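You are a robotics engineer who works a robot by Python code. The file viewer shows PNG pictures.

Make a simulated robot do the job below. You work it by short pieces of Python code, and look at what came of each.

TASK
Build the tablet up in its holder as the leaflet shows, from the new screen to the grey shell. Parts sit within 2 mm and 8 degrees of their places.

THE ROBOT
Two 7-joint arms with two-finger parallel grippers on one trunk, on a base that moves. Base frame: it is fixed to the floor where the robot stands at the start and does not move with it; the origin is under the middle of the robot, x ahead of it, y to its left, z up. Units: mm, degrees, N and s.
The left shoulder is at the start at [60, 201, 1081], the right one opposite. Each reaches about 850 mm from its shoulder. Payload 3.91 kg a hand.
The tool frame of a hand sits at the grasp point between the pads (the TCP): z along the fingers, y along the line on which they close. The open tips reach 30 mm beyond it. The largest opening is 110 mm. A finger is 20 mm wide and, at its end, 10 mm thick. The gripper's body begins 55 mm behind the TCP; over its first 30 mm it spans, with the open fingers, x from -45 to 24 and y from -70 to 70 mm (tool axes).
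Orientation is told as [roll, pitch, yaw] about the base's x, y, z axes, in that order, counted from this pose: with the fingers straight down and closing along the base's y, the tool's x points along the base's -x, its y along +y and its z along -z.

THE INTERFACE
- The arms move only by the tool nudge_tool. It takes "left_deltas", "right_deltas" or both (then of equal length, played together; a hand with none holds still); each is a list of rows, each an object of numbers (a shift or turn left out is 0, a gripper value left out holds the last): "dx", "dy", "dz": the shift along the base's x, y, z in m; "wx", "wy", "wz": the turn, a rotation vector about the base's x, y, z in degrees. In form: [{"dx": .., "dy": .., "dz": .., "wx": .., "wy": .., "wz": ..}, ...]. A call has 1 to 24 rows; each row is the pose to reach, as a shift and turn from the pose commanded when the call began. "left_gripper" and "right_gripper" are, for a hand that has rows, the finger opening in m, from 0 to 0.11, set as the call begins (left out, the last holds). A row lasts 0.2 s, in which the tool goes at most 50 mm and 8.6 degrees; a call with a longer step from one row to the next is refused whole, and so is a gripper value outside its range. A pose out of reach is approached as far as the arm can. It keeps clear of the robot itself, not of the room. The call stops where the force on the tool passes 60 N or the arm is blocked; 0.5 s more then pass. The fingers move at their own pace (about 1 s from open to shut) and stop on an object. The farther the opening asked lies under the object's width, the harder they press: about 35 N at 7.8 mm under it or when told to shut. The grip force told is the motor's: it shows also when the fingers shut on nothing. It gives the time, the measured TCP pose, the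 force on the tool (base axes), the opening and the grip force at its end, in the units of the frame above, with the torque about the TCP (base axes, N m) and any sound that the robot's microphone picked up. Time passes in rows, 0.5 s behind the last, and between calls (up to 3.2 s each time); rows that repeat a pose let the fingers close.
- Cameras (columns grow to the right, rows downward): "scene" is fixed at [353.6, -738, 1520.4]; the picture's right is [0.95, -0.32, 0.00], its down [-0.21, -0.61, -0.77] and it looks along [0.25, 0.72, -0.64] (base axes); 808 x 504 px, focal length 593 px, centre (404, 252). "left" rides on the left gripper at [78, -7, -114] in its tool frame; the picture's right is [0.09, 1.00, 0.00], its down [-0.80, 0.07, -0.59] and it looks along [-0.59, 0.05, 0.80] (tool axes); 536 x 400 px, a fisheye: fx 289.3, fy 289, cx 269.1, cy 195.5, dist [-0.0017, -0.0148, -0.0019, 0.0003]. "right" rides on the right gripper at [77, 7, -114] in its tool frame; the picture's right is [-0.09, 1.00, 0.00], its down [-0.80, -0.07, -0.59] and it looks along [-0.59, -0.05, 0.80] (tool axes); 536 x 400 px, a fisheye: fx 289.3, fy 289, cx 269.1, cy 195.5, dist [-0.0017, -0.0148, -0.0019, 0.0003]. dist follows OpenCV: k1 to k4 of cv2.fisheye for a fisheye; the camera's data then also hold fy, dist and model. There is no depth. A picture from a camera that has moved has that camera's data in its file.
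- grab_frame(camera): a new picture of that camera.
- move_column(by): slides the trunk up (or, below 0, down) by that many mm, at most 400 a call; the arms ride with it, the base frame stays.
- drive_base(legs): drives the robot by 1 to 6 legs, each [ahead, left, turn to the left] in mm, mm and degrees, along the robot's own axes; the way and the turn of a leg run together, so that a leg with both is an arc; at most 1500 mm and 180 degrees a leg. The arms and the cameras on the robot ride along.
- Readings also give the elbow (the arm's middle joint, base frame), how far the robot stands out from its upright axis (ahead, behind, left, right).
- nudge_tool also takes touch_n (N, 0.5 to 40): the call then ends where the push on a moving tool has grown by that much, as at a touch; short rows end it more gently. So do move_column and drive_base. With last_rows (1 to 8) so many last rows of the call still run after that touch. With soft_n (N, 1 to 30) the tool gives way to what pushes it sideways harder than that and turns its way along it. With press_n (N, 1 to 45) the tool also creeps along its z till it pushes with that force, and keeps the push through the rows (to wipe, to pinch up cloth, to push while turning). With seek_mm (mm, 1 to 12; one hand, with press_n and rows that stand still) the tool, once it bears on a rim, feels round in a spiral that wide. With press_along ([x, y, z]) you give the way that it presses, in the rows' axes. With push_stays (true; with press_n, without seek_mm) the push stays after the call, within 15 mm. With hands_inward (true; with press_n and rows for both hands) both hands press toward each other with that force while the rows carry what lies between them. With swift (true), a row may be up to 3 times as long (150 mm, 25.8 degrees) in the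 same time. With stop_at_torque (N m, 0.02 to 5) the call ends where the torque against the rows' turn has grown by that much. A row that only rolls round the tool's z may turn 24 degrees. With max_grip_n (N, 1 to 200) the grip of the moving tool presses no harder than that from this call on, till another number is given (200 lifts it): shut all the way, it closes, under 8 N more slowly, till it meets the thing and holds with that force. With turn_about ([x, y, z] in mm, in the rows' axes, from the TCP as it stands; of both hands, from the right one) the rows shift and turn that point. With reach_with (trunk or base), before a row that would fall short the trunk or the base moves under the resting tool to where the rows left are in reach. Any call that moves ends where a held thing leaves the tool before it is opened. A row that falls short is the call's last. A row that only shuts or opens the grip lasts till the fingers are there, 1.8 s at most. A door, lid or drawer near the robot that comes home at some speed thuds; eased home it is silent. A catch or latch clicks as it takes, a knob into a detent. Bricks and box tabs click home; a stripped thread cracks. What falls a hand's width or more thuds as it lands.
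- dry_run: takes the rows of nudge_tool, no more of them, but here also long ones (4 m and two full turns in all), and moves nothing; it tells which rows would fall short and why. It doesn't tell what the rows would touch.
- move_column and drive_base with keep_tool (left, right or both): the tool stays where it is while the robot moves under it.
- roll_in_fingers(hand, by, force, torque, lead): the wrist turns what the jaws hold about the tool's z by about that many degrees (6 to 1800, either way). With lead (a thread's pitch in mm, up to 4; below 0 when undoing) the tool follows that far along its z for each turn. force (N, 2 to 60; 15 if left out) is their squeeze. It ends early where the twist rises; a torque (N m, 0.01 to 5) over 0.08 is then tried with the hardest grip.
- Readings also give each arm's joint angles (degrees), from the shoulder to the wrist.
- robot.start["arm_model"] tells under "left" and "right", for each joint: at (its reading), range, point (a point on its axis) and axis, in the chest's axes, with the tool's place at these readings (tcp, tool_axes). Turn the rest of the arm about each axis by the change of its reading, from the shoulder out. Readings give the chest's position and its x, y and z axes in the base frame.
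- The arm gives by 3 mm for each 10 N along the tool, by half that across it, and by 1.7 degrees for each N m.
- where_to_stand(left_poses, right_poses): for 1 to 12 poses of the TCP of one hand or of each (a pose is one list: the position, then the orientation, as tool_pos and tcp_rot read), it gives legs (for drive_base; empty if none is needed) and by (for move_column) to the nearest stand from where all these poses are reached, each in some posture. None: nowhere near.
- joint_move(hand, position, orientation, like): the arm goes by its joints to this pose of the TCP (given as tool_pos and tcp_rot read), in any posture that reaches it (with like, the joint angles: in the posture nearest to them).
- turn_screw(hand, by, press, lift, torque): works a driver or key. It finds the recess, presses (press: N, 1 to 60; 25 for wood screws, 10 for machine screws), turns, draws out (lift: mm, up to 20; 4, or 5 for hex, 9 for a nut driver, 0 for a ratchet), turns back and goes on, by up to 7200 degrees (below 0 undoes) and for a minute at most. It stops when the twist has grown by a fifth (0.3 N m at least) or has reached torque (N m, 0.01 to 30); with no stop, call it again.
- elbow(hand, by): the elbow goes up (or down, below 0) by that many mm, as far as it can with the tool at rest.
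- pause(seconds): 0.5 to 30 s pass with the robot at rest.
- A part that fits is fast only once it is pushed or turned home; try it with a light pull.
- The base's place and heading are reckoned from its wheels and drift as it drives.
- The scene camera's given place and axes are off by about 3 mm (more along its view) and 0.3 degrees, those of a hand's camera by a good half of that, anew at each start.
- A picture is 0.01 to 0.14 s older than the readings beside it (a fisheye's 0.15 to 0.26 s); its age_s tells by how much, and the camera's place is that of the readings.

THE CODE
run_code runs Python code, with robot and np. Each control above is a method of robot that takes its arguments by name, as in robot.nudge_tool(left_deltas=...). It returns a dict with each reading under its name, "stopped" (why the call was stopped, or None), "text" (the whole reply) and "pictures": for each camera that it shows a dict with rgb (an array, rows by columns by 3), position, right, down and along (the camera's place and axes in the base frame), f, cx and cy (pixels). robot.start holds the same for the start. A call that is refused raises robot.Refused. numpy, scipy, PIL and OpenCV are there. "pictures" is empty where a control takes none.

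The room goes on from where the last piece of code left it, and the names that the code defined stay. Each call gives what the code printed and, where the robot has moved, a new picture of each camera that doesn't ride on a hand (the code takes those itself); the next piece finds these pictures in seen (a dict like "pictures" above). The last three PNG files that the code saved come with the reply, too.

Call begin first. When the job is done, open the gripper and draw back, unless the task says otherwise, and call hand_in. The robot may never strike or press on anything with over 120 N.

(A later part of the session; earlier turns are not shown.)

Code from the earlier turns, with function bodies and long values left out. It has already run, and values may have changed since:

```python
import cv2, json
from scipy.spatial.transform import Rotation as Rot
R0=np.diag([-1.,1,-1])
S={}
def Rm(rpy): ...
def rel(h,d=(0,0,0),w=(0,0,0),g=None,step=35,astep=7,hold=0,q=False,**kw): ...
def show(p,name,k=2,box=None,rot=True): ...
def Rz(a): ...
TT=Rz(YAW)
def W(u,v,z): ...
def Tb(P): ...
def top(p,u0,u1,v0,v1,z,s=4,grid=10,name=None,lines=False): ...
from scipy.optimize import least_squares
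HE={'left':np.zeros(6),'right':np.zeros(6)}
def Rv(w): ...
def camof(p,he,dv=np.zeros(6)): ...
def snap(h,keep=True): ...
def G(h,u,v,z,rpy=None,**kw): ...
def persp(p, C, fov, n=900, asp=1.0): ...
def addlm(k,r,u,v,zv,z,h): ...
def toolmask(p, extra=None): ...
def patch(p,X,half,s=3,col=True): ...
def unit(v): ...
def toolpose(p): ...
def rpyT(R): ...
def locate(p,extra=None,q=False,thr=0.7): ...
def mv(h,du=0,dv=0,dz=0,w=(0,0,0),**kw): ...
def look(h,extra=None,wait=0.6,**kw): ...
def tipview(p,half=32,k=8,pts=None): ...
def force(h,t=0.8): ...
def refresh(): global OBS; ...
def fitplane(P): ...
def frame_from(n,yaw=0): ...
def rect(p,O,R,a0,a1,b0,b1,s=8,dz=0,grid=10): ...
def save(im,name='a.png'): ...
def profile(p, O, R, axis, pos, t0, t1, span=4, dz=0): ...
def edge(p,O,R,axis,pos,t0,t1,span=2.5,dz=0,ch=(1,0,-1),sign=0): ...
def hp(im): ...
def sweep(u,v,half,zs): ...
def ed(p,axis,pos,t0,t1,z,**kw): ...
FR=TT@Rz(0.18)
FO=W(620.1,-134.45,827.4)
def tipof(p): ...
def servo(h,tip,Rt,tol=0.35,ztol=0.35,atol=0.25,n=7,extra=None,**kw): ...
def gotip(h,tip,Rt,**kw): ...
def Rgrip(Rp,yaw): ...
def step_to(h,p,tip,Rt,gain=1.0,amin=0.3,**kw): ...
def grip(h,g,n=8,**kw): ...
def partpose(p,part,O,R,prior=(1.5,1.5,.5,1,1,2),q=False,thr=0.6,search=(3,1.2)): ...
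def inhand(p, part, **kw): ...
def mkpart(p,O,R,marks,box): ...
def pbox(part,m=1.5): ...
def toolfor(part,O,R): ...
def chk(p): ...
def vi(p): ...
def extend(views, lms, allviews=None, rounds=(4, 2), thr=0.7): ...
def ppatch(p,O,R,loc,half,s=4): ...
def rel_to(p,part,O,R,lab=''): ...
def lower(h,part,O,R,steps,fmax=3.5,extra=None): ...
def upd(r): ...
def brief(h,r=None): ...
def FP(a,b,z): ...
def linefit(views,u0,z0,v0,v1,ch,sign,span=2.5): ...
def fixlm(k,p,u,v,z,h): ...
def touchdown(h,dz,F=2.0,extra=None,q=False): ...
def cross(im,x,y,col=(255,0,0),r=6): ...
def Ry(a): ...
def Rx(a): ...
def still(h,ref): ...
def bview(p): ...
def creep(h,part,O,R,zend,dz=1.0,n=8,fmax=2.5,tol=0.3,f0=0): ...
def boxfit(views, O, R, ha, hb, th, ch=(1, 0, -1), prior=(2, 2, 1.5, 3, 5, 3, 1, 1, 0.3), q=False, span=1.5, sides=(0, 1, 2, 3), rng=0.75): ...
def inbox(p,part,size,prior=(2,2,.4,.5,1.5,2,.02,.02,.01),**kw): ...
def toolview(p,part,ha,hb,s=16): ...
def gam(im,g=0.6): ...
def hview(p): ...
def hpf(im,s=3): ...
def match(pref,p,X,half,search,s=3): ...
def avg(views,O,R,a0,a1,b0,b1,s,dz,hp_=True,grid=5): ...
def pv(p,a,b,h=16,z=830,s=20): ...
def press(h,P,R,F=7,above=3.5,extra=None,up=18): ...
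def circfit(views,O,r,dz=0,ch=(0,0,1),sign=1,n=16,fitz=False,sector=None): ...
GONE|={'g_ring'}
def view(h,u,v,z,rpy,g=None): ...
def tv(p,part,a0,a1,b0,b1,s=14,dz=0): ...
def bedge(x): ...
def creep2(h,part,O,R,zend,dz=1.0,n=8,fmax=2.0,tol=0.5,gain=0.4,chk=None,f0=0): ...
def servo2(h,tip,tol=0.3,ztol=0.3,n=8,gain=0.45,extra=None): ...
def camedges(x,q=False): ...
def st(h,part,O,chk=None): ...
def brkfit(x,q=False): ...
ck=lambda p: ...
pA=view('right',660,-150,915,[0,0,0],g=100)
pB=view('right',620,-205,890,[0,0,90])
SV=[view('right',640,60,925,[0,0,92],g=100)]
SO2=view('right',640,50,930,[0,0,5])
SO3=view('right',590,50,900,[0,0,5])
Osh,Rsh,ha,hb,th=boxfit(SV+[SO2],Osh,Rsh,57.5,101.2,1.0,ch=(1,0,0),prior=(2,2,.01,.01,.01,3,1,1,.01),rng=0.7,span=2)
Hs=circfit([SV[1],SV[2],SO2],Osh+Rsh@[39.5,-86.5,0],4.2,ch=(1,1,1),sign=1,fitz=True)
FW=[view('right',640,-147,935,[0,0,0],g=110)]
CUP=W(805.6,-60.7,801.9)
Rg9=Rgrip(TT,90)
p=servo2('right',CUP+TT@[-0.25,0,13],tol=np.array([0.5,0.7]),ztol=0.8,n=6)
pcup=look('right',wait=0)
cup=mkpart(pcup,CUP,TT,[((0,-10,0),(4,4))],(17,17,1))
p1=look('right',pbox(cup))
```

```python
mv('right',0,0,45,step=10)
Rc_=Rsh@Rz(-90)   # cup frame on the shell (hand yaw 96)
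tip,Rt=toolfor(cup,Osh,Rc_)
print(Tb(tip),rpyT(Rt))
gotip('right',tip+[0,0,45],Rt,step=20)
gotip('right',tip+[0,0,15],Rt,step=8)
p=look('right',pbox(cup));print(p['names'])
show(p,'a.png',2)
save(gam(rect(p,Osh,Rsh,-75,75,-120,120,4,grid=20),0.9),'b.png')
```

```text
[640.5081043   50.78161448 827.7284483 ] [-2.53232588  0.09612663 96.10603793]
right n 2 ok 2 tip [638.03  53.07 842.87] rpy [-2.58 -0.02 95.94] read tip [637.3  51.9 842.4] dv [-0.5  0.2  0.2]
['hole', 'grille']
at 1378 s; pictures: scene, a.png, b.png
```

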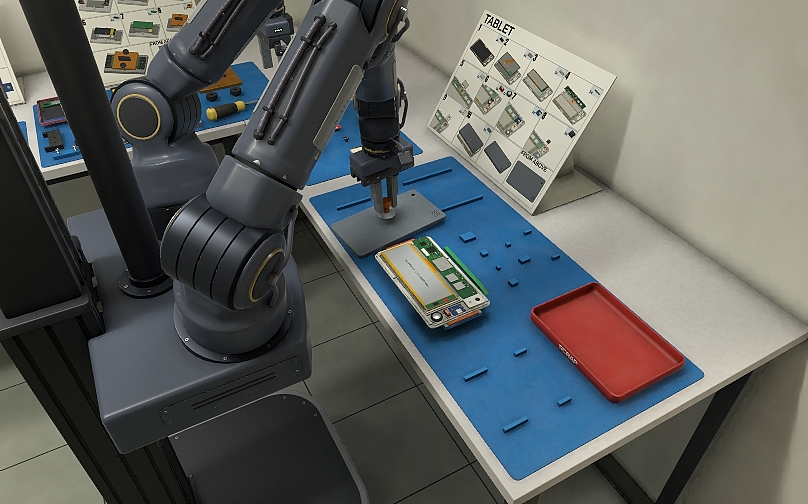

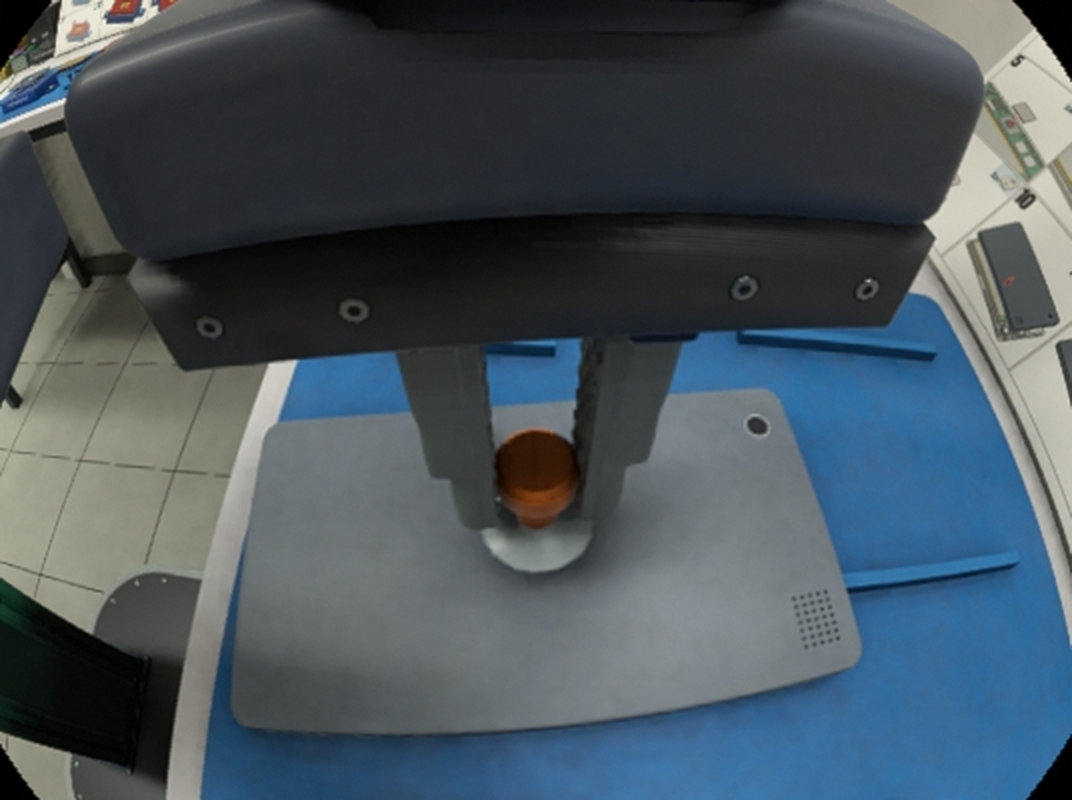

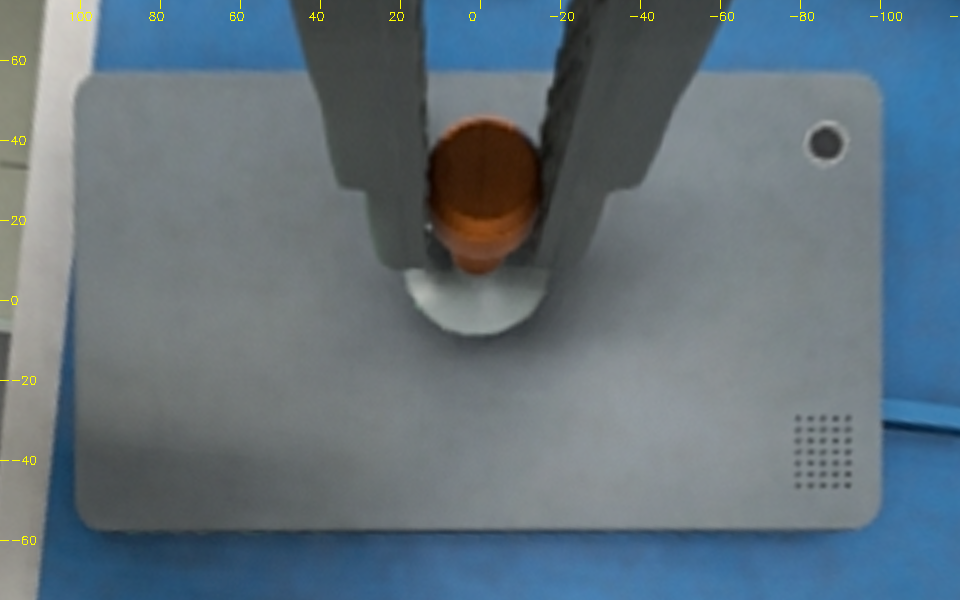

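```python
p=servo2('right',tip+[0,0,4],tol=0.9,ztol=1.2,n=4,extra=pbox(cup))
f0=force('right',0.5)
r=mv('right',0,0,-7,step=0.6,touch_n=3)
for i in range(8):
    mv('right',0,0,-1.0,step=0.5);f=force('right',0.5);p=look('right',pbox(cup),wait=0)
    if f[2]-f0[2]>10: break
ps0=p
print(S['text'][-600:])
save(gam(rect(p,Osh,Rsh,-75,75,-120,120,4,grid=20),0.9),'b.png')
```

```text
servo2 n 2 [  2.51  -2.28 -11.14]
locate: too few 1
  servo2 n 1 [ 1.33 -1.04 -1.73]
locate: too few 1
  servo2 n 1 [ 0.3  -0.76 -2.03]
locate: too few 1
  servo2 n 1 [-0.85  1.87 -0.65]
   F(table) [ 0.3 -0.1 -0.4] T [-0.01  0.02 -0.01] open 20.6 grip 34.9
right F [ 0.8  0.8 -1.7] open 20.6 grip 34.9 stop stopped in row 9 (right hand): the force on the tool changed by as much as was asked; the 
   F(table) [-1.7 -1.2  1.8] T [-0.05  0.03 -0.02] open 20.6 grip 35.0
locate: too few 1
   F(table) [-0.4 -1.1  4. ] T [-0.04  0.05  0.01] open 20.6 grip 35.2
locate: too few 1
   F(table) [-2.2 -1.3  6.6] T [-0.07  0.11 -0.01] open 20.6 grip 35.3
locate: too few 1
   F(table) [-1.6 -0.4  7.2] T [-0.06  0.13  0.  ] open 20.6 grip 35.2
locate: too few 1
   F(table) [-1.5  0.   8.6] T [-0.    0.1   0.02] open 20.6 grip 35.6
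locate: too few 1
   F(table) [-4.3 -1.6 14.9] T [-0.09  0.15  0.  ] open 20.6 grip 35.2
locate: too few 1
, 187.6, 1317.0]
right_tool_pos: [621.5, 154.2, 856.7]
right_tcp_rot: [-2.6, 0.1, 105.3]
right_wrist_force: [-4.0, -2.3, 14.9]
right_mean force: [-2.62, -2.72, 15.16]
right_ft_torque: [-0.11, 0.13, 0.0]
right_opening: 20.6
right_finger_force: 35.2
right_joint angles: [-34.7, 59.2, 3.0, 95.7, -32.3, 39.7, -32.4]
right_elbow: [540.6, -46.8, 1295.0]
trunk travel left (down, up): [-523.0, 67.0]
robot x, y, heading: [230.1, 12.0, 9.1]
stands out: [464.0, 287.0, 496.0, 297.0]
chest position: [232.4, 13.2, 1078.6]
chest axes: [[0.987, 0.1606, -0.0011], [-0.1606, 0.987, -0.0005], [0.001, 0.0007, 1.0]]
at 1393 s; pictures: scene, b.png
```

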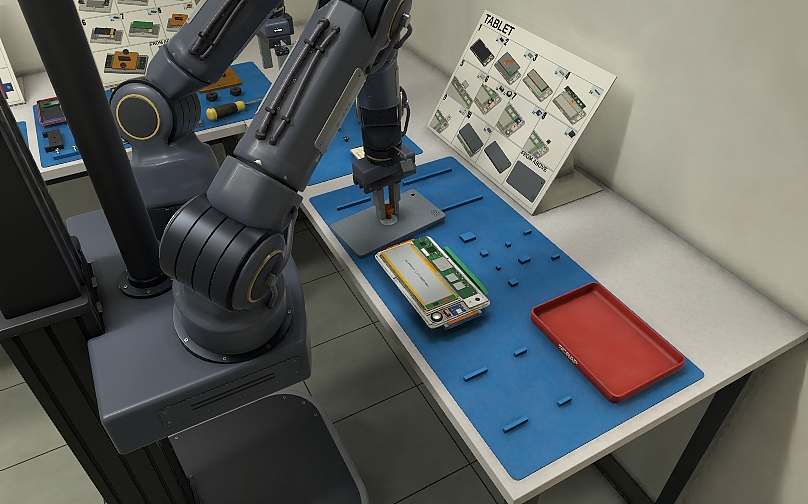

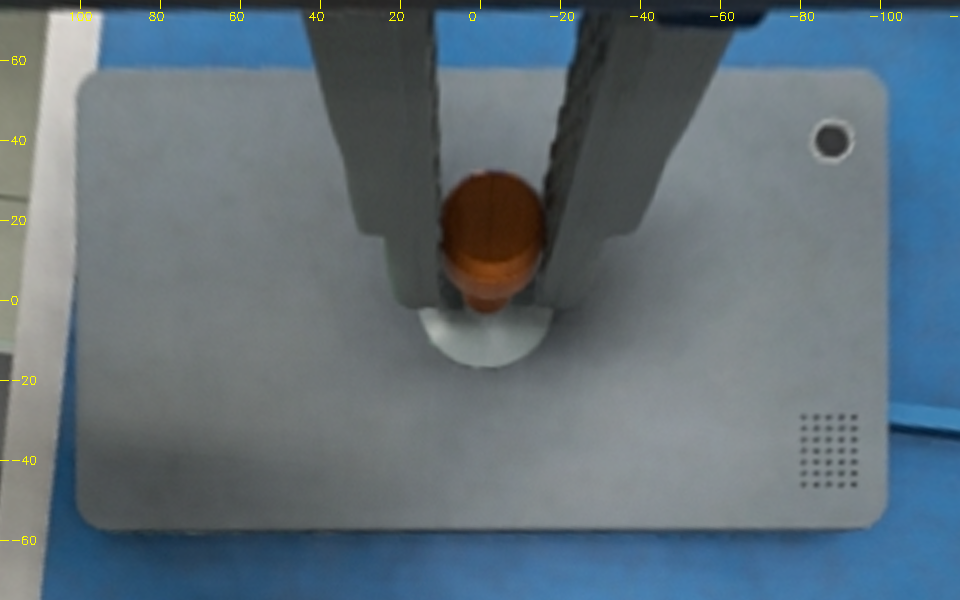

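```python
mv('right',0,0,4,step=0.7);force('right')
ps1=look('right',pbox(cup),wait=0)
mv('right',0,0,14,step=1.2);force('right',1.5)
ps2=look('right',pbox(cup),wait=0)
shl=mkpart(ps1,Osh,Rsh,[((39.2,-86.6,0),(8,8)),((-38,-86,0),(10,10))],(57.4,101,8))
save(np.vstack([gam(tv(x,shl,-70,70,-120,120,s=4),0.9) for x in (ps1,ps2)]),'a.png')
```

```text
F(table) [-0.9  0.9  2.4] T [-0.    0.06  0.01] open 20.6 grip 34.8
locate: too few 1
   F(table) [ 0.4 -0.2 -0.8] T [0.   0.   0.03] open 20.6 grip 35.4
locate: too few 0
at 1400 s; pictures: scene, a.png
```

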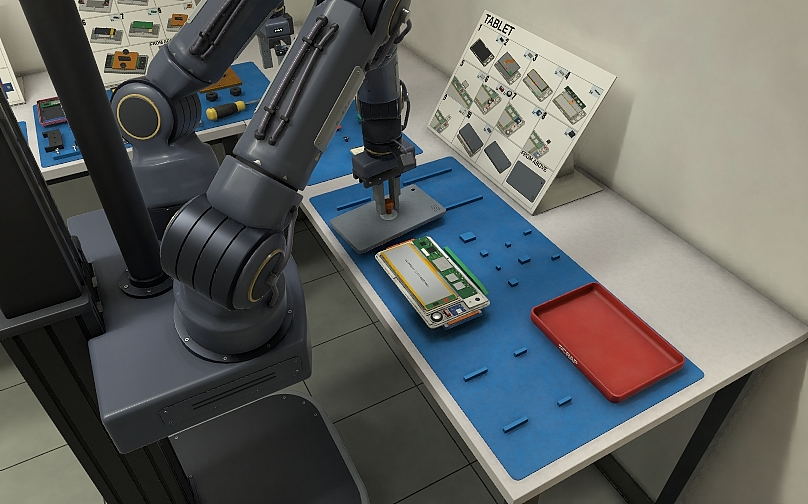

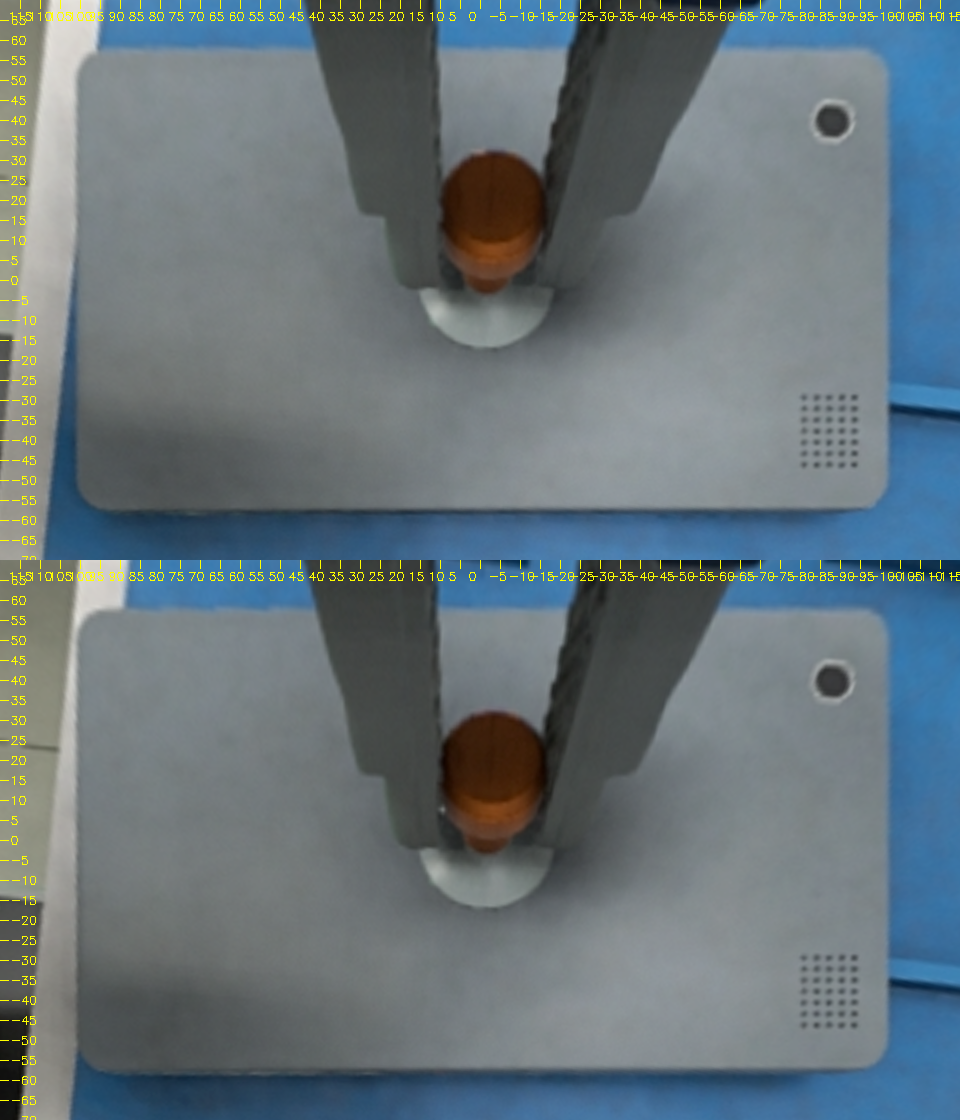

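```python
for k in('hole','grille','shc'): GONE.add(k)
def shfit(p,q=False,prior=(2,2,.4,.5,.5,2,.15,.15,.01),ch=(1,0,-1)):
    O=p['t']+p['R']@shl['o'];R=p['R']@shl['r']
    x=dict(p);x['mask']=toolmask(p)
    return boxfit([x],O,R,57.35,101,8.0,ch=ch,prior=prior,span=2.2,rng=0.8,q=q)
for x in (ps0,ps1,ps2):
    O,R,*_=shfit(x);print('   in tool',(x['R'].T@(O-x['t'])).round(2),Rot.from_matrix(shl['r'].T@x['R'].T@R).as_euler('xyz',degrees=True).round(2))
O,R,*_=shfit(ps2,q=True);shl['o']=ps2['R'].T@(O-ps2['t']);shl['r']=ps2['R'].T@R
Oshl=FP(0,-12.8,836.0)
tip,Rt=toolfor(shl,Oshl,FR);print(Tb(tip),rpyT(Rt))
mv('right',0,0,38,step=6)
gotip('right',W(630,-50,885),TT@Rm([0,0,48]),step=10)
gotip('right',tip+[0,0,30],Rt,step=10)
p=look('right',pbox(shl));print(p['names'])
O,R,*_=shfit(p);print('   in tool',(p['R'].T@(O-p['t'])).round(2),Rot.from_matrix(shl['r'].T@p['R'].T@R).as_euler('xyz',degrees=True).round(2))
show(p,'a.png',2)
```

```text
box [641.69  50.   814.5 ] [-2.6  -0.03 96.31] size [114.7  202.17   8.  ] n 9 mad 0.06
   in tool [ 0.39  0.92 44.17] [-0.3  -0.27  0.12]
  box [641.83  50.01 814.46] [-2.6  -0.04 96.31] size [114.7  202.17   8.  ] n 9 mad 0.07
   in tool [ 0.37  0.9  44.21] [-0.3  -0.2   0.11]
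  box [645.07  50.75 822.43] [-2.38 -0.06 96.3 ] size [114.7  201.76   8.  ] n 11 mad 0.08
   in tool [-0.04 -1.92 47.51] [-0.02 -0.28  0.11]
[ 620.15757938 -145.25611315  853.50287133] [-0.23728796  0.14853002 -0.20429418]
locate: too few 0
[]
  box [ 616.89 -142.83  869.03] [0.13 0.31 0.29] size [114.72 202.21   8.  ] n 11 mad 0.08
   in tool [ 2.45  0.75 44.3 ] [-0.04 -0.   -0.06]
at 1408 s; pictures: scene, a.png
```

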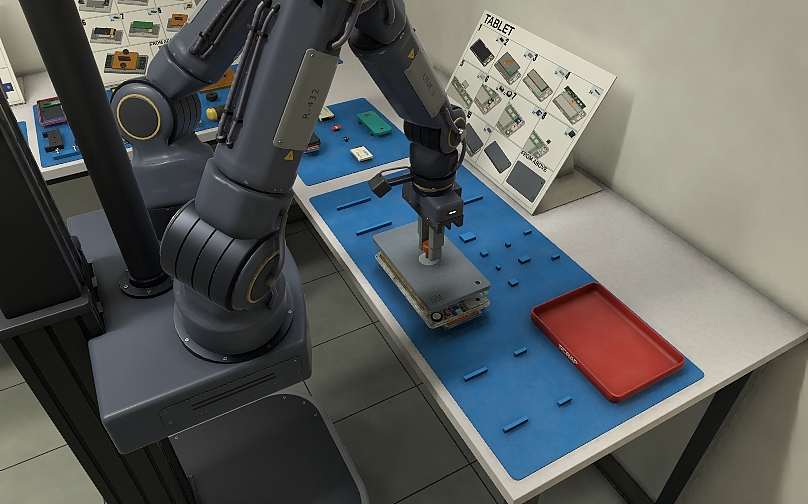

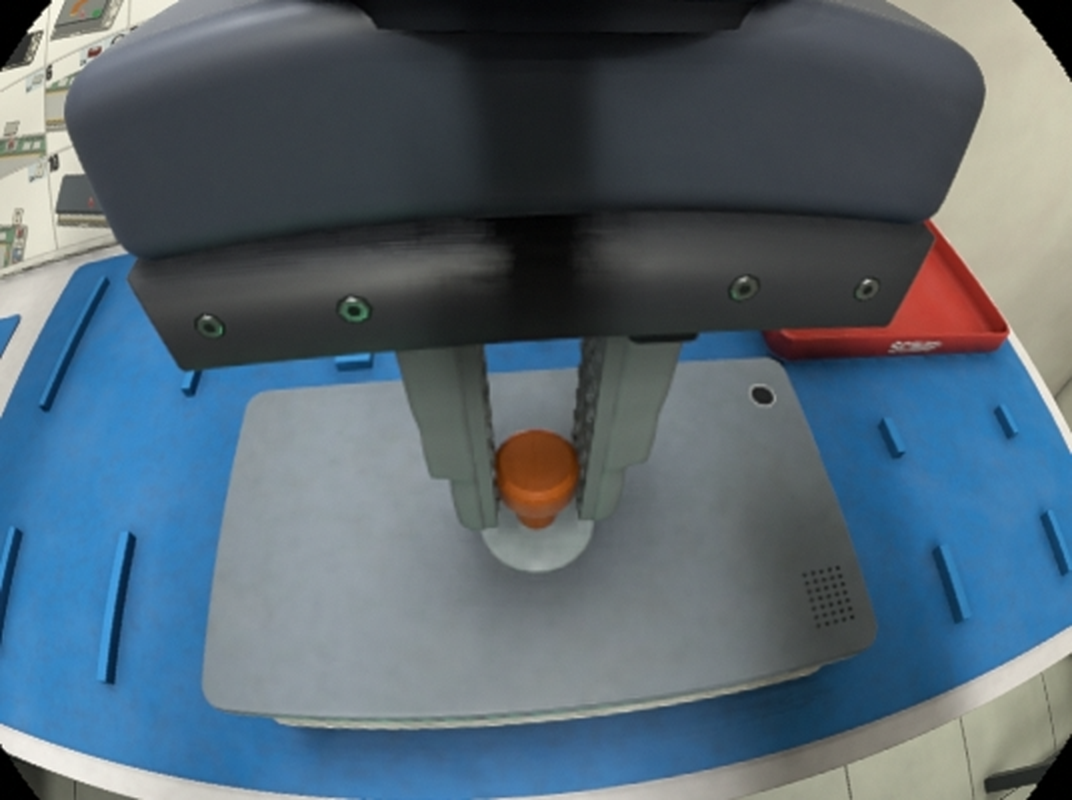

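```python
pS=p
O,R,*_=shfit(dict(ps1),q=True) if False else (None,None)
shl=mkpart(ps1,Osh,Rsh,shl['marks'],(57.4,101,8))
O,R,*_=shfit(ps1,q=True);shl['o']=ps1['R'].T@(O-ps1['t']);shl['r']=ps1['R'].T@R;shl['O']=O;shl['R']=R
print(shl['o'])
a=np.hstack([top(x,540,780,-470,-300,809.8,s=2.4,grid=20) for x in (FW[0],FW[2],pS)])
b=np.hstack([top(x,540,780,0,170,809.8,s=2.4,grid=20) for x in (FW[0],FW[1],pS)])
save(np.vstack([a,b]),'a.png')
im=gam(tv(pS,shl,-70,70,-120,120,s=4),0.9);cv2.rectangle(im,(76,51),(883,509),(255,0,0),1);save(im,'b.png')
```

```text
[ 0.37448941  0.90187756 44.20966776]
at 1408 s; pictures: a.png, b.png
```

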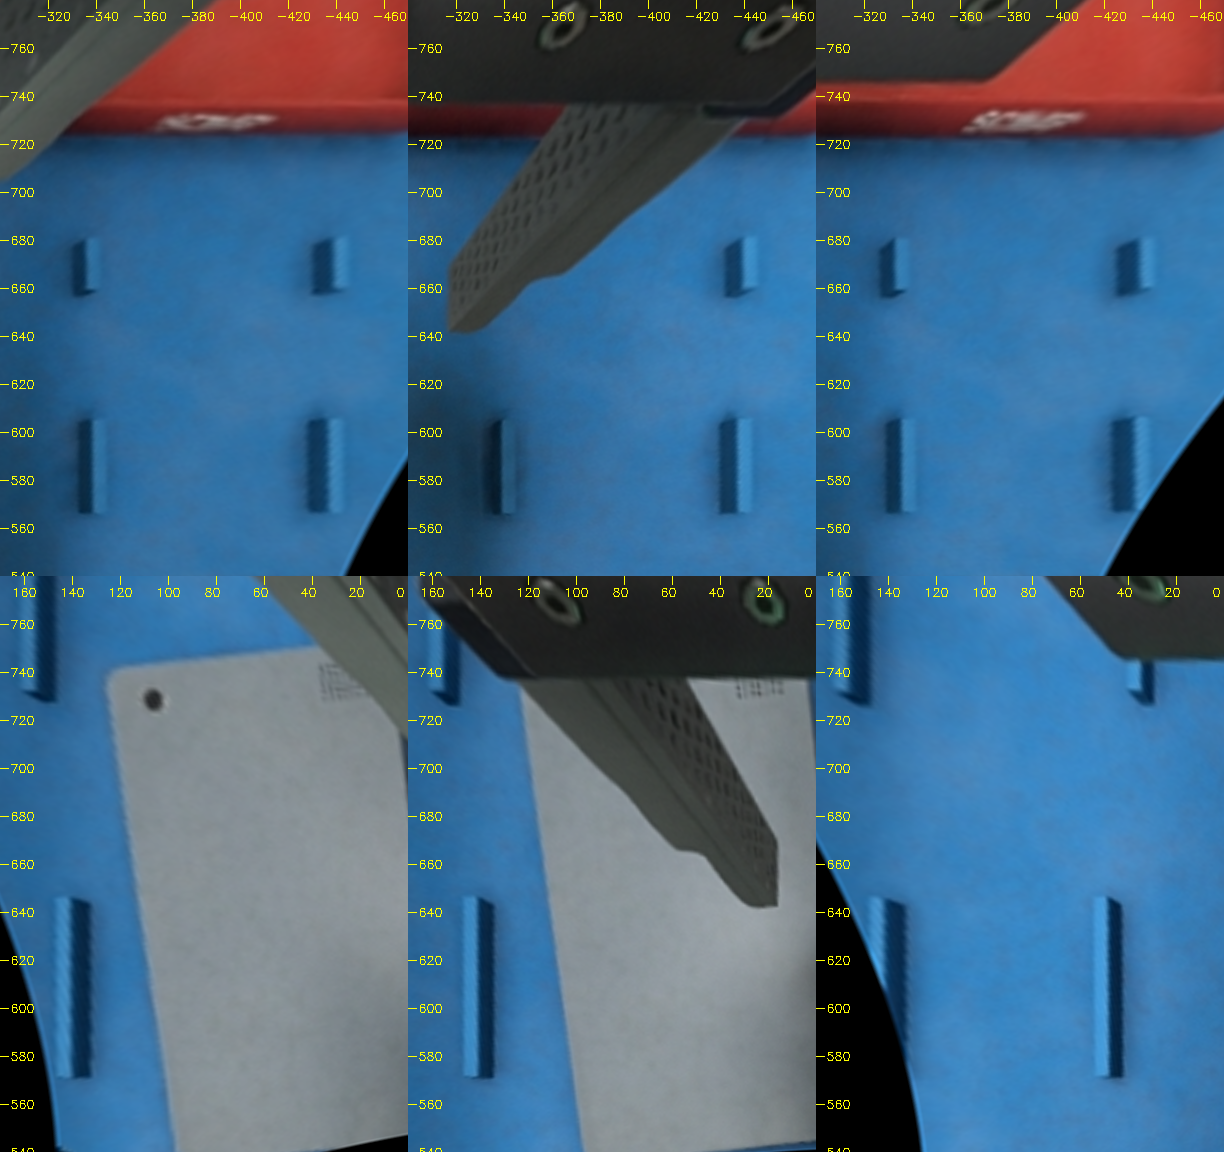

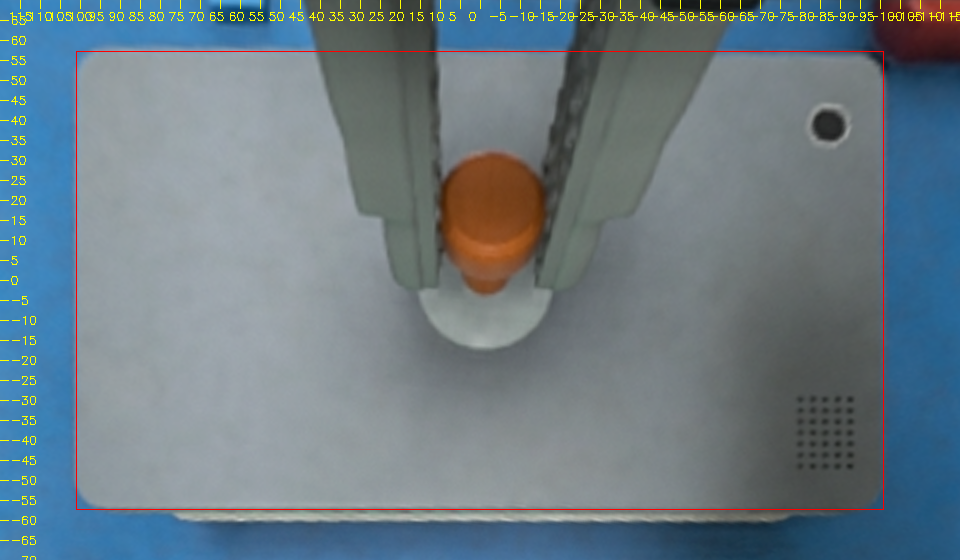

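```python
O,R,*_=shfit(pS);print('   in tool',(pS['R'].T@(O-pS['t'])).round(2),Rot.from_matrix(shl['r'].T@pS['R'].T@R).as_euler('xyz',degrees=True).round(2))
tip,Rt=toolfor(shl,Oshl,FR)
gotip('right',tip+FR@[16,0,16],Rt,step=4,touch_n=4)
f0=FW[0]
for k,(a_,b_,z_,h_) in {'s_NL':(-52,83,828.5,7),'s_NR':(-52,-108,828.5,7),'s_gapL':(-54,15,829.5,5),'s_gapR':(-54,-16,829.5,5)}.items():
    X=Tb(FP(a_,b_,z_));fixlm(k,f0,X[0],X[1],z_,h_)
for k,(u_,v_,h_) in {'r1n':(568,-340,9),'r1f':(604,-340,9),'r2':(669,-336,14),'r3':(670,-438,14),'r4f':(605,-438,9)}.items(): fixlm(k,f0,u_,v_,808.5,h_)
p=look('right',pbox(shl,0.5));pO=p;print(p['names'])
save(np.vstack([gam(rect(x,FO,FR,-70,-35,-125,100,5.5,dz=828-827.4),0.85) for x in (f0,p)]),'a.png')
show(p,'b.png',2)
```

```text
box [ 616.95 -142.55  869.21] [-0.12  0.29  0.21] size [114.72 202.04   8.  ] n 11 mad 0.06
   in tool [ 2.39  1.03 44.12] [-0.01 -0.09 -0.14]
right n 9 ok 9 tip [ 637.85 -147.04  865.33] rpy [ 0.01 -0.05 -0.09] read tip [ 638.3 -148.8  865.5] dv [-1.1 -0.3  0.3]
['frNL', 'g_NR', 's_NL', 's_NR', 's_gapL', 's_gapR', 'r1n', 'r1f', 'r2']
at 1411 s; pictures: scene, a.png, b.png
```

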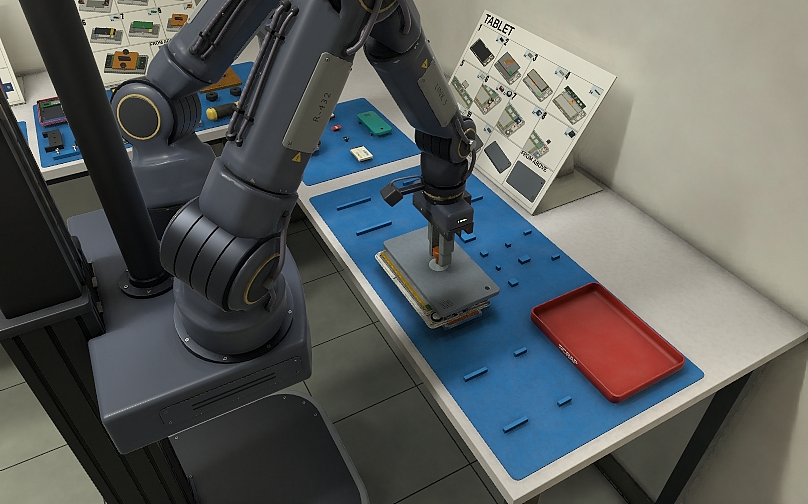

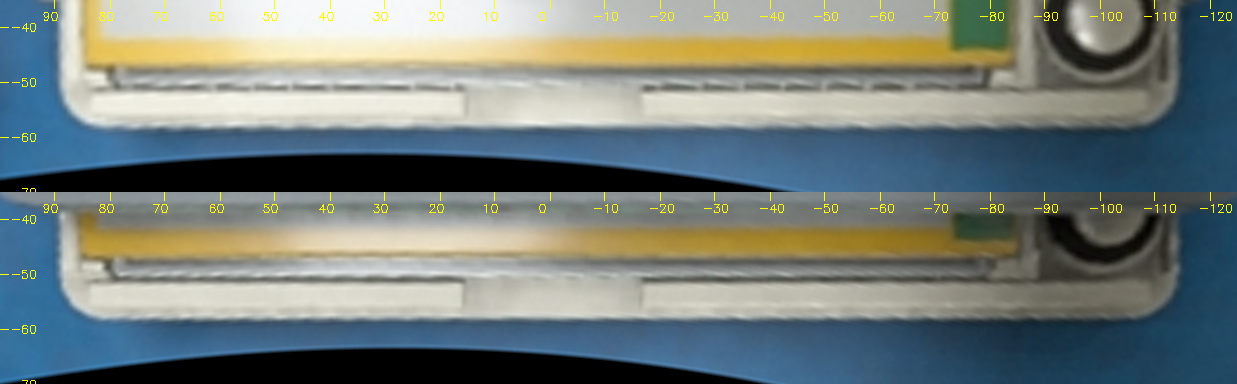

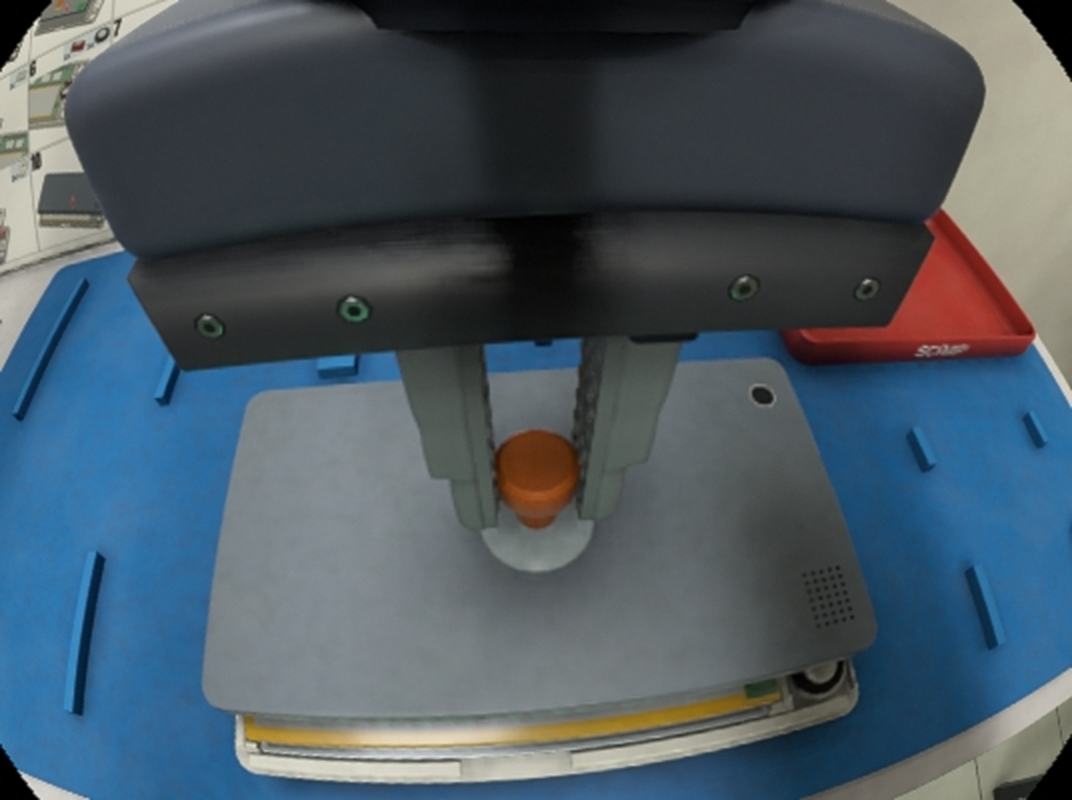

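```python
def sedges(x):
    O=x['t']+x['R']@shl['o'];R=x['R']@shl['r'];ch=(1,0,-1)
    far=[edge(x,O,R,0,57.35,b-8,b+8,2.5,ch=ch,sign=-1) for b in(-80,80)]
    lf=[edge(x,O,R,1,101,a-8,a+8,2.5,ch=ch,sign=-1) for a in(-38,0,38)]
    rt=[edge(x,O,R,1,-101,a-8,a+8,2.5,ch=ch,sign=1) for a in(-38,0,35)]
    nr=[edge(x,O,R,0,-57.35,b-5,b+5,2.0,dz=-8,ch=ch,sign=1) for b in(-88,0,88)]
    x2=dict(x);x2['mask']=toolmask(x)
    import io,contextlib
    with contextlib.redirect_stdout(io.StringIO()): H=circfit([x2],O+R@[39.2,-86.6,0],4.0,ch=(1,1,1),sign=1)
    print('far',far,'left',lf,'right',rt,'near',nr,'hole',(R.T@(H-O)).round(2))
ps2r=dict(ps2);ps2r.update(camof(ps2,HE['right']));ps2r['dv']=np.zeros(6);ps2r['t'],ps2r['R']=toolpose(ps2r)
for x in (ps0,ps1,ps2r,pS,pO): sedges(x)
save(np.vstack([gam(tv(x,shl,-66,-50,-108,108,s=6),0.9) for x in (ps1,ps2r,pS,pO)]),'a.png')
```

```text
far [56.96, 57.85] left [101.32, 100.46, nan] right [-101.03, -101.08, -101.03] near [-57.33, -57.46, -57.22] hole [ 38.9  -87.17  -0.03]
far [56.63, 57.8] left [101.31, 100.45, 103.5] right [-101.09, -101.09, -101.02] near [-57.32, -57.45, -57.2] hole [ 38.93 -87.12  -0.02]
far [56.51, 57.76] left [98.6, 98.5, nan] right [-101.03, -101.06, -101.03] near [-57.45, -57.39, -57.22] hole [ 38.99 -87.16  -0.03]
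far [56.52, 57.96] left [101.31, 101.2, 101.12] right [-100.87, -100.91, -101.2] near [-58.02, -59.12, -57.44] hole [ 38.97 -87.26  -0.  ]
far [56.5, 57.95] left [101.32, 101.23, 101.14] right [-100.96, -100.93, -101.14] near [nan, -55.41, nan] hole [ 38.94 -87.25   0.  ]
at 1411 s; pictures: a.png
```

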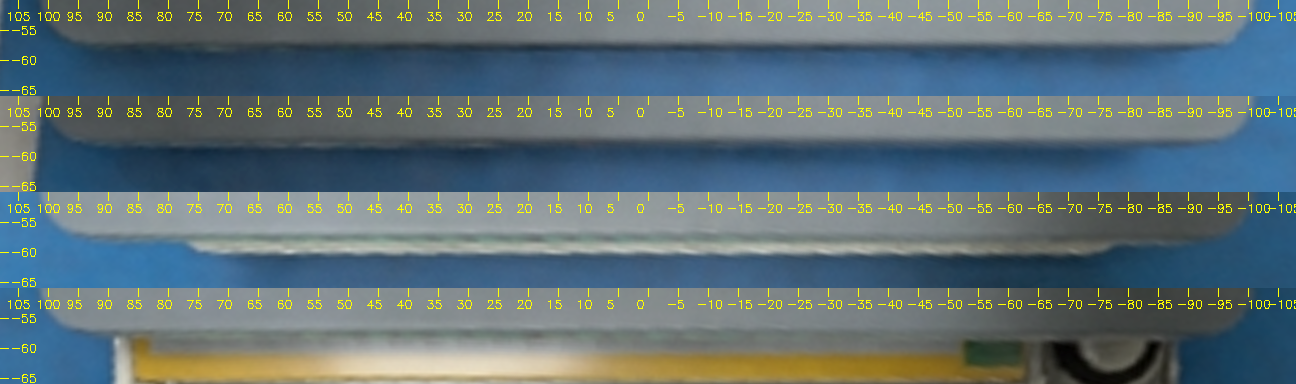

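```python
def tooldir(x,P): return x['R'].T@unit(P-x['position']),x['R'].T@(x['position']-x['t'])
ob=[]
for x,sides in ((pS,'flr'),(pO,'flr'),(ps2r,'frn'),(ps1,'n')):
    O=x['t']+x['R']@shl['o'];R=x['R']@shl['r'];ch=(1,0,-1)
    if 'f' in sides:
        for b in(-85,-72,50,65,85): ob.append((0,1,0,tooldir(x,O+R@[edge(x,O,R,0,57.35,b-6,b+6,2.5,ch=ch,sign=-1),b,0])))
    for s_,sg in(('l',1),('r',-1)):
        if s_ in sides:
            for a in(-42,-21,0,21,40): ob.append((1,sg,0,tooldir(x,O+R@[a,edge(x,O,R,1,sg*101,a-6,a+6,2.5,ch=ch,sign=-sg),0])))
    if 'n' in sides:
        for b in(-86,-45,0,45,86): ob.append((0,-1,1,tooldir(x,O+R@[edge(x,O,R,0,-57.35,b-6,b+6,2.0,dz=-8,ch=ch,sign=1),b,-8])))
def res(x,pr):
    O=shl['o']+shl['r']@x[:3];R=shl['r']@Rv(x[3:6]);out=[]
    for ax,sg,low,(d,c) in ob:
        c=R.T@(c-O);d=R.T@d;P=c+d*(-8*low-c[2])/d[2];out.append((P[ax]-sg*((57.35,101)[ax]+x[6+ax]))/0.15)
    return np.r_[out,x/pr]
for pr in ([2,2,.4,2,2,2,.2,.2],[2,2,2,2,2,2,.05,.05],[2,2,.1,2,2,2,1,1]):
    r_=least_squares(res,np.zeros(8),args=(np.array(pr),),loss='soft_l1');print(r_.x.round(2),np.median(np.abs(r_.fun[:-8]*.15)).round(3),np.abs(r_.fun[:-8]*.15).max().round(2))
xs=least_squares(res,np.zeros(8),args=(np.array([2,2,.4,2,2,2,.2,.2]),),loss='soft_l1').x
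print('tool-rel now',Rot.from_matrix(R0.T@shl['r']@Rv(xs[3:6]) if False else (pO['R']@shl['r']@Rv(xs[3:6]))).as_euler('xyz',degrees=True))
```

```text
[-0.13 -0.52  0.12  0.54 -0.02 -0.04 -0.11  0.11] 0.066 0.43
[-0.16 -0.51  0.23  0.53  0.05 -0.05 -0.09  0.03] 0.058 0.41
[-0.08 -0.53  0.    0.54 -0.03 -0.04 -0.07  0.19] 0.065 0.43
tool-rel now [ 0.51662002 -0.14704452  9.55196285]
at 1411 s; pictures: none, as the robot has not moved
```

```python
shl['o']=shl['o']+shl['r']@xs[:3];shl['r']=shl['r']@Rv(xs[3:6])
sedges(pO)
for k,(u_,v_,h_) in {'l1n':(573,48,9),'l1f':(645,48,9),'l2':(731,35,8),'r1n':(568,-340,9),'r1f':(604,-340,9),'r2':(669,-336,14)}.items(): fixlm(k,pO,u_,v_,808.5,h_)
print([edge(pO,FO,FR,0,-57.6,b-8,b+8,2,dz=-0.5,ch=(1,0,0),sign=1) for b in(-95,-50,0,40,70)],[edge(FW[0],FO,FR,0,-57.6,b-8,b+8,2,dz=-0.5,ch=(1,0,0),sign=1) for b in(-95,-50,0,40,70)],[edge(FW[0],FO,FR,0,57.6,b-8,b+8,2,dz=0.6,ch=(1,0,-1),sign=-1) for b in(-95,-50,0,40,70)])
print([edge(pO,FO,FR,1,88.7,-48,-42,2,dz=0.6,ch=(1,0,0),sign=-1),edge(pO,FO,FR,1,-114.2,-48,-42,2,dz=0.6,ch=(1,0,0),sign=1)])
Oshl=FP(-0.1,-12.75,836.0)
tip,Rt=toolfor(shl,Oshl,FR)
p=servo('right',tip+[0,0,12],Rt,tol=0.6,ztol=0.8,atol=0.12,n=6,extra=pbox(shl,0.5),step=2,touch_n=4,amin=0.12)
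rel_to(p,shl,Oshl,FR);print(p['names'])
save(gam(rect(p,FO,FR,-70,-35,-125,100,5.5,dz=828-827.4),0.85),'a.png')
```

```text
far [57.24, 57.23] left [101.18, 101.14, 101.07] right [-101.03, -101.01, -101.2] near [nan, -55.37, nan] hole [ 39.56 -87.12   0.  ]
[-58.03, -58.0, -58.0, -58.03, -58.09] [-58.1, -58.09, -58.02, -58.27, -58.23] [57.68, 57.61, 57.47, 57.58, 57.73]
[88.99, -114.3]
  servo n 11 err [-17.29  -0.39  -3.21] [-0.54  0.14 -0.07]
  servo n 4 err [-0.51 -0.25 -1.01] [ 0.04 -0.15  0.46]
  servo n 5 err [-0.01  0.26 -0.29] [ 0.2   0.22 -0.05]
  servo n 4 err [ 1.33 -0.12 -0.65] [-0.47 -0.05 -0.05]
  servo n 5 err [ 0.41 -0.74  0.06] [ 0.33  0.09 -0.01]
  servo n 4 err [-0.45  0.62  0.37] [-0.09  0.02  0.  ]
   off [ 0.45 -0.6  11.63] ang [ 0.09 -0.02 -0.  ] tipz 861.71 n 4
['r1n', 'r1f', 'l1n', 'l1f']
at 1419 s; pictures: scene, a.png
```

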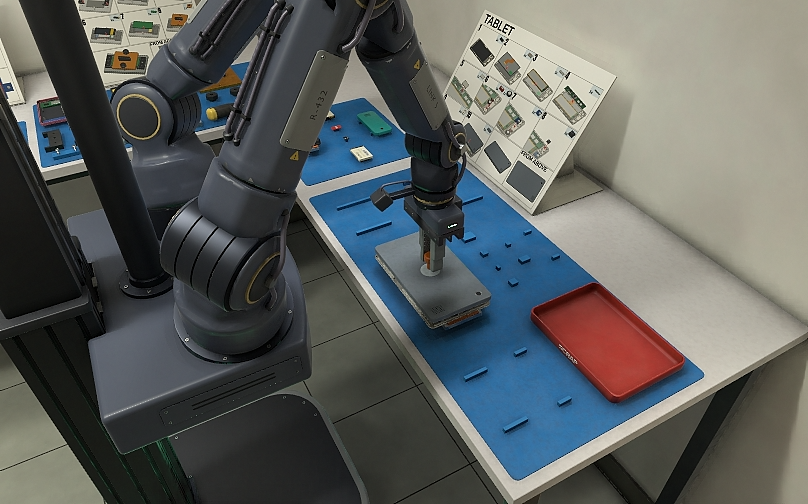

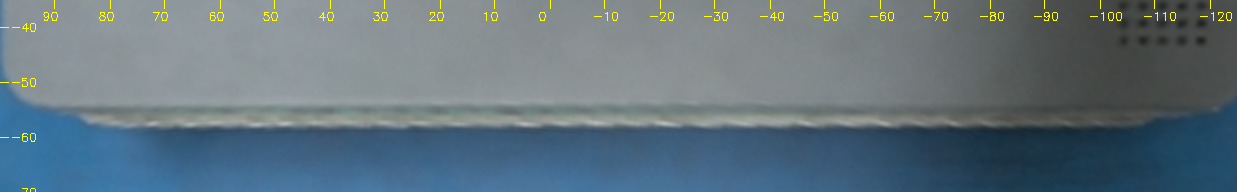

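```python
Oshl=FP(-0.25,-12.65,836.0)
def fedge(p): return [edge(p,FO,FR,0,-58,b-10,b+10,1.6,dz=-0.5,ch=(1,0,0),sign=1) for b in(-85,-12,60)]
def st2():
    p,d,f=st('right',shl,Oshl,fedge)
    ang=Rot.from_matrix(FR.T@p['R']@shl['r']).as_euler('xyz',degrees=True);print('      ang',ang.round(2));return p,d,f,ang
p,d,f,ang=st2()
mv('right',-0.3,0.4,-4.5,step=1,touch_n=4)
for i in range(8):
    p,d,f,ang=st2()
    ok=np.abs(d[:2]).max()<0.35
    if f[2]>2 or (ok and d[2]<5.5) or i==7: break
    c=-d*0.6;c[2]=-np.clip(d[2]-5.0,-0.6,1.0)
    rel('right',FR@c,step=0.6,q=True,touch_n=4)
save(gam(rect(p,FO,FR,-70,-35,-125,100,5.5,dz=828-827.4),0.85),'a.png')
```

```text
off [ 0.51 -0.65 11.61] tipz 861.7 n 4 F [ 0.2  0.6 -1.4] [-57.91, -57.82, -57.94]
      ang [ 0.08 -0.01  0.01]
  off [ 0.62 -0.39  7.43] tipz 857.51 n 4 F [-0.  -0.1 -0.2] [-57.9, -57.79, -57.92]
      ang [0.08 0.04 0.  ]
  off [ 0.67 -0.4   7.45] tipz 857.54 n 4 F [-0.7 -0.2 -0.6] [-57.86, -57.79, -57.9]
      ang [0.08 0.04 0.01]
  off [ 0.36 -0.65  6.25] tipz 856.33 n 4 F [ 0.7 -0.7 -1.3] [-57.86, -57.83, -57.92]
      ang [0.04 0.09 0.01]
  off [0.01 0.1  4.49] tipz 854.58 n 4 F [ 0.4 -0.4 -0.4] [-57.88, -57.88, -57.93]
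      ang [0.11 0.11 0.02]
at 1425 s; pictures: scene, a.png
```

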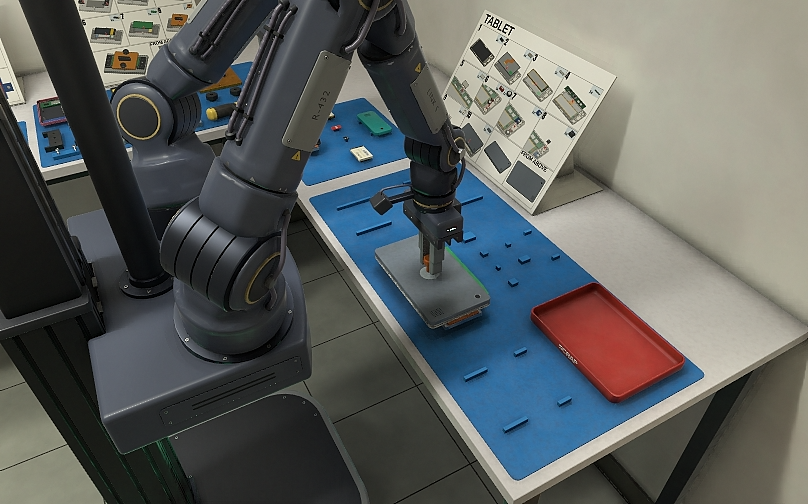

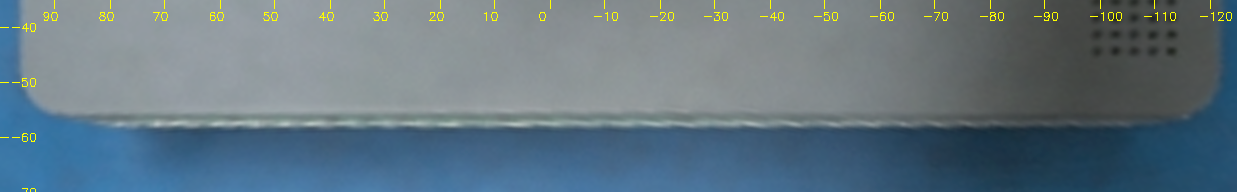

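```python
Oshl=FP(-0.1,-12.65,836.0)
for i in range(10):
    ok=np.abs(d[:2]).max()<0.5
    c=-d*(0.3 if ok else 0.55);c[2]=-0.8 if ok or d[2]<2.5 else -0.2
    rel('right',FR@c,step=0.5,q=True,touch_n=5)
    p,d,f,ang=st2()
    if f[2]>2 or d[2]<-1: break
force('right',1.0)
save(gam(rect(p,FO,FR,-70,70,-125,100,5,dz=836-827.4),0.85),'a.png')
```

```text
off [-0.6   0.7   3.07] tipz 853.16 n 4 F [-0.2  0.2  0. ] [-58.09, -57.9, -57.89]
      ang [0.1  0.1  0.04]
  off [-0.12  0.55  3.47] tipz 853.55 n 4 F [ 1.1  0.2 -0.1] [-57.86, -57.86, -57.93]
      ang [0.   0.03 0.  ]
  off [ 0.27 -0.68  2.68] tipz 852.77 n 4 F [-0.2  1.  -1. ] [-57.87, -57.84, -57.95]
      ang [0.19 0.02 0.05]
  off [ 0.26 -0.68  2.69] tipz 852.77 n 4 F [0.4 0.4 0.3] [-57.86, -57.83, -57.95]
      ang [0.2  0.02 0.05]
  off [ 0.23 -0.72  2.69] tipz 852.77 n 4 F [ 0.1  0.7 -0.8] [-57.9, -57.86, -57.97]
      ang [0.21 0.02 0.04]
  off [-0.63  0.94  2.08] tipz 852.16 n 4 F [ 0.3 -1.9 -0.6] [-57.88, -57.77, -57.9]
      ang [-0.12  0.15  0.04]
  off [-0.79  0.82  1.69] tipz 851.77 n 4 F [ 1.6 -1.7  0.6] [-57.81, -57.8, -57.95]
      ang [-0.01  0.07  0.01]
  off [-0.53  0.41  1.31] tipz 851.4 n 4 F [-0.2 -0.3 -0.4] [-57.89, -57.88, -57.97]
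      ang [0.12 0.06 0.04]
  off [-0.34  0.7   0.51] tipz 850.6 n 4 F [ 0.3 -1.6  1. ] [-57.89, -57.87, -57.96]
      ang [0.   0.14 0.01]
  off [0.09 0.8  0.52] tipz 850.61 n 4 F [-1.7 -0.7  2. ] [-57.82, -57.79, -57.88]
      ang [-0.03  0.21  0.01]
   F(table) [-0.7 -0.8  4.9] T [ 0.01  0.07 -0.03] open 20.6 grip 34.4
at 1440 s; pictures: scene, a.png
```

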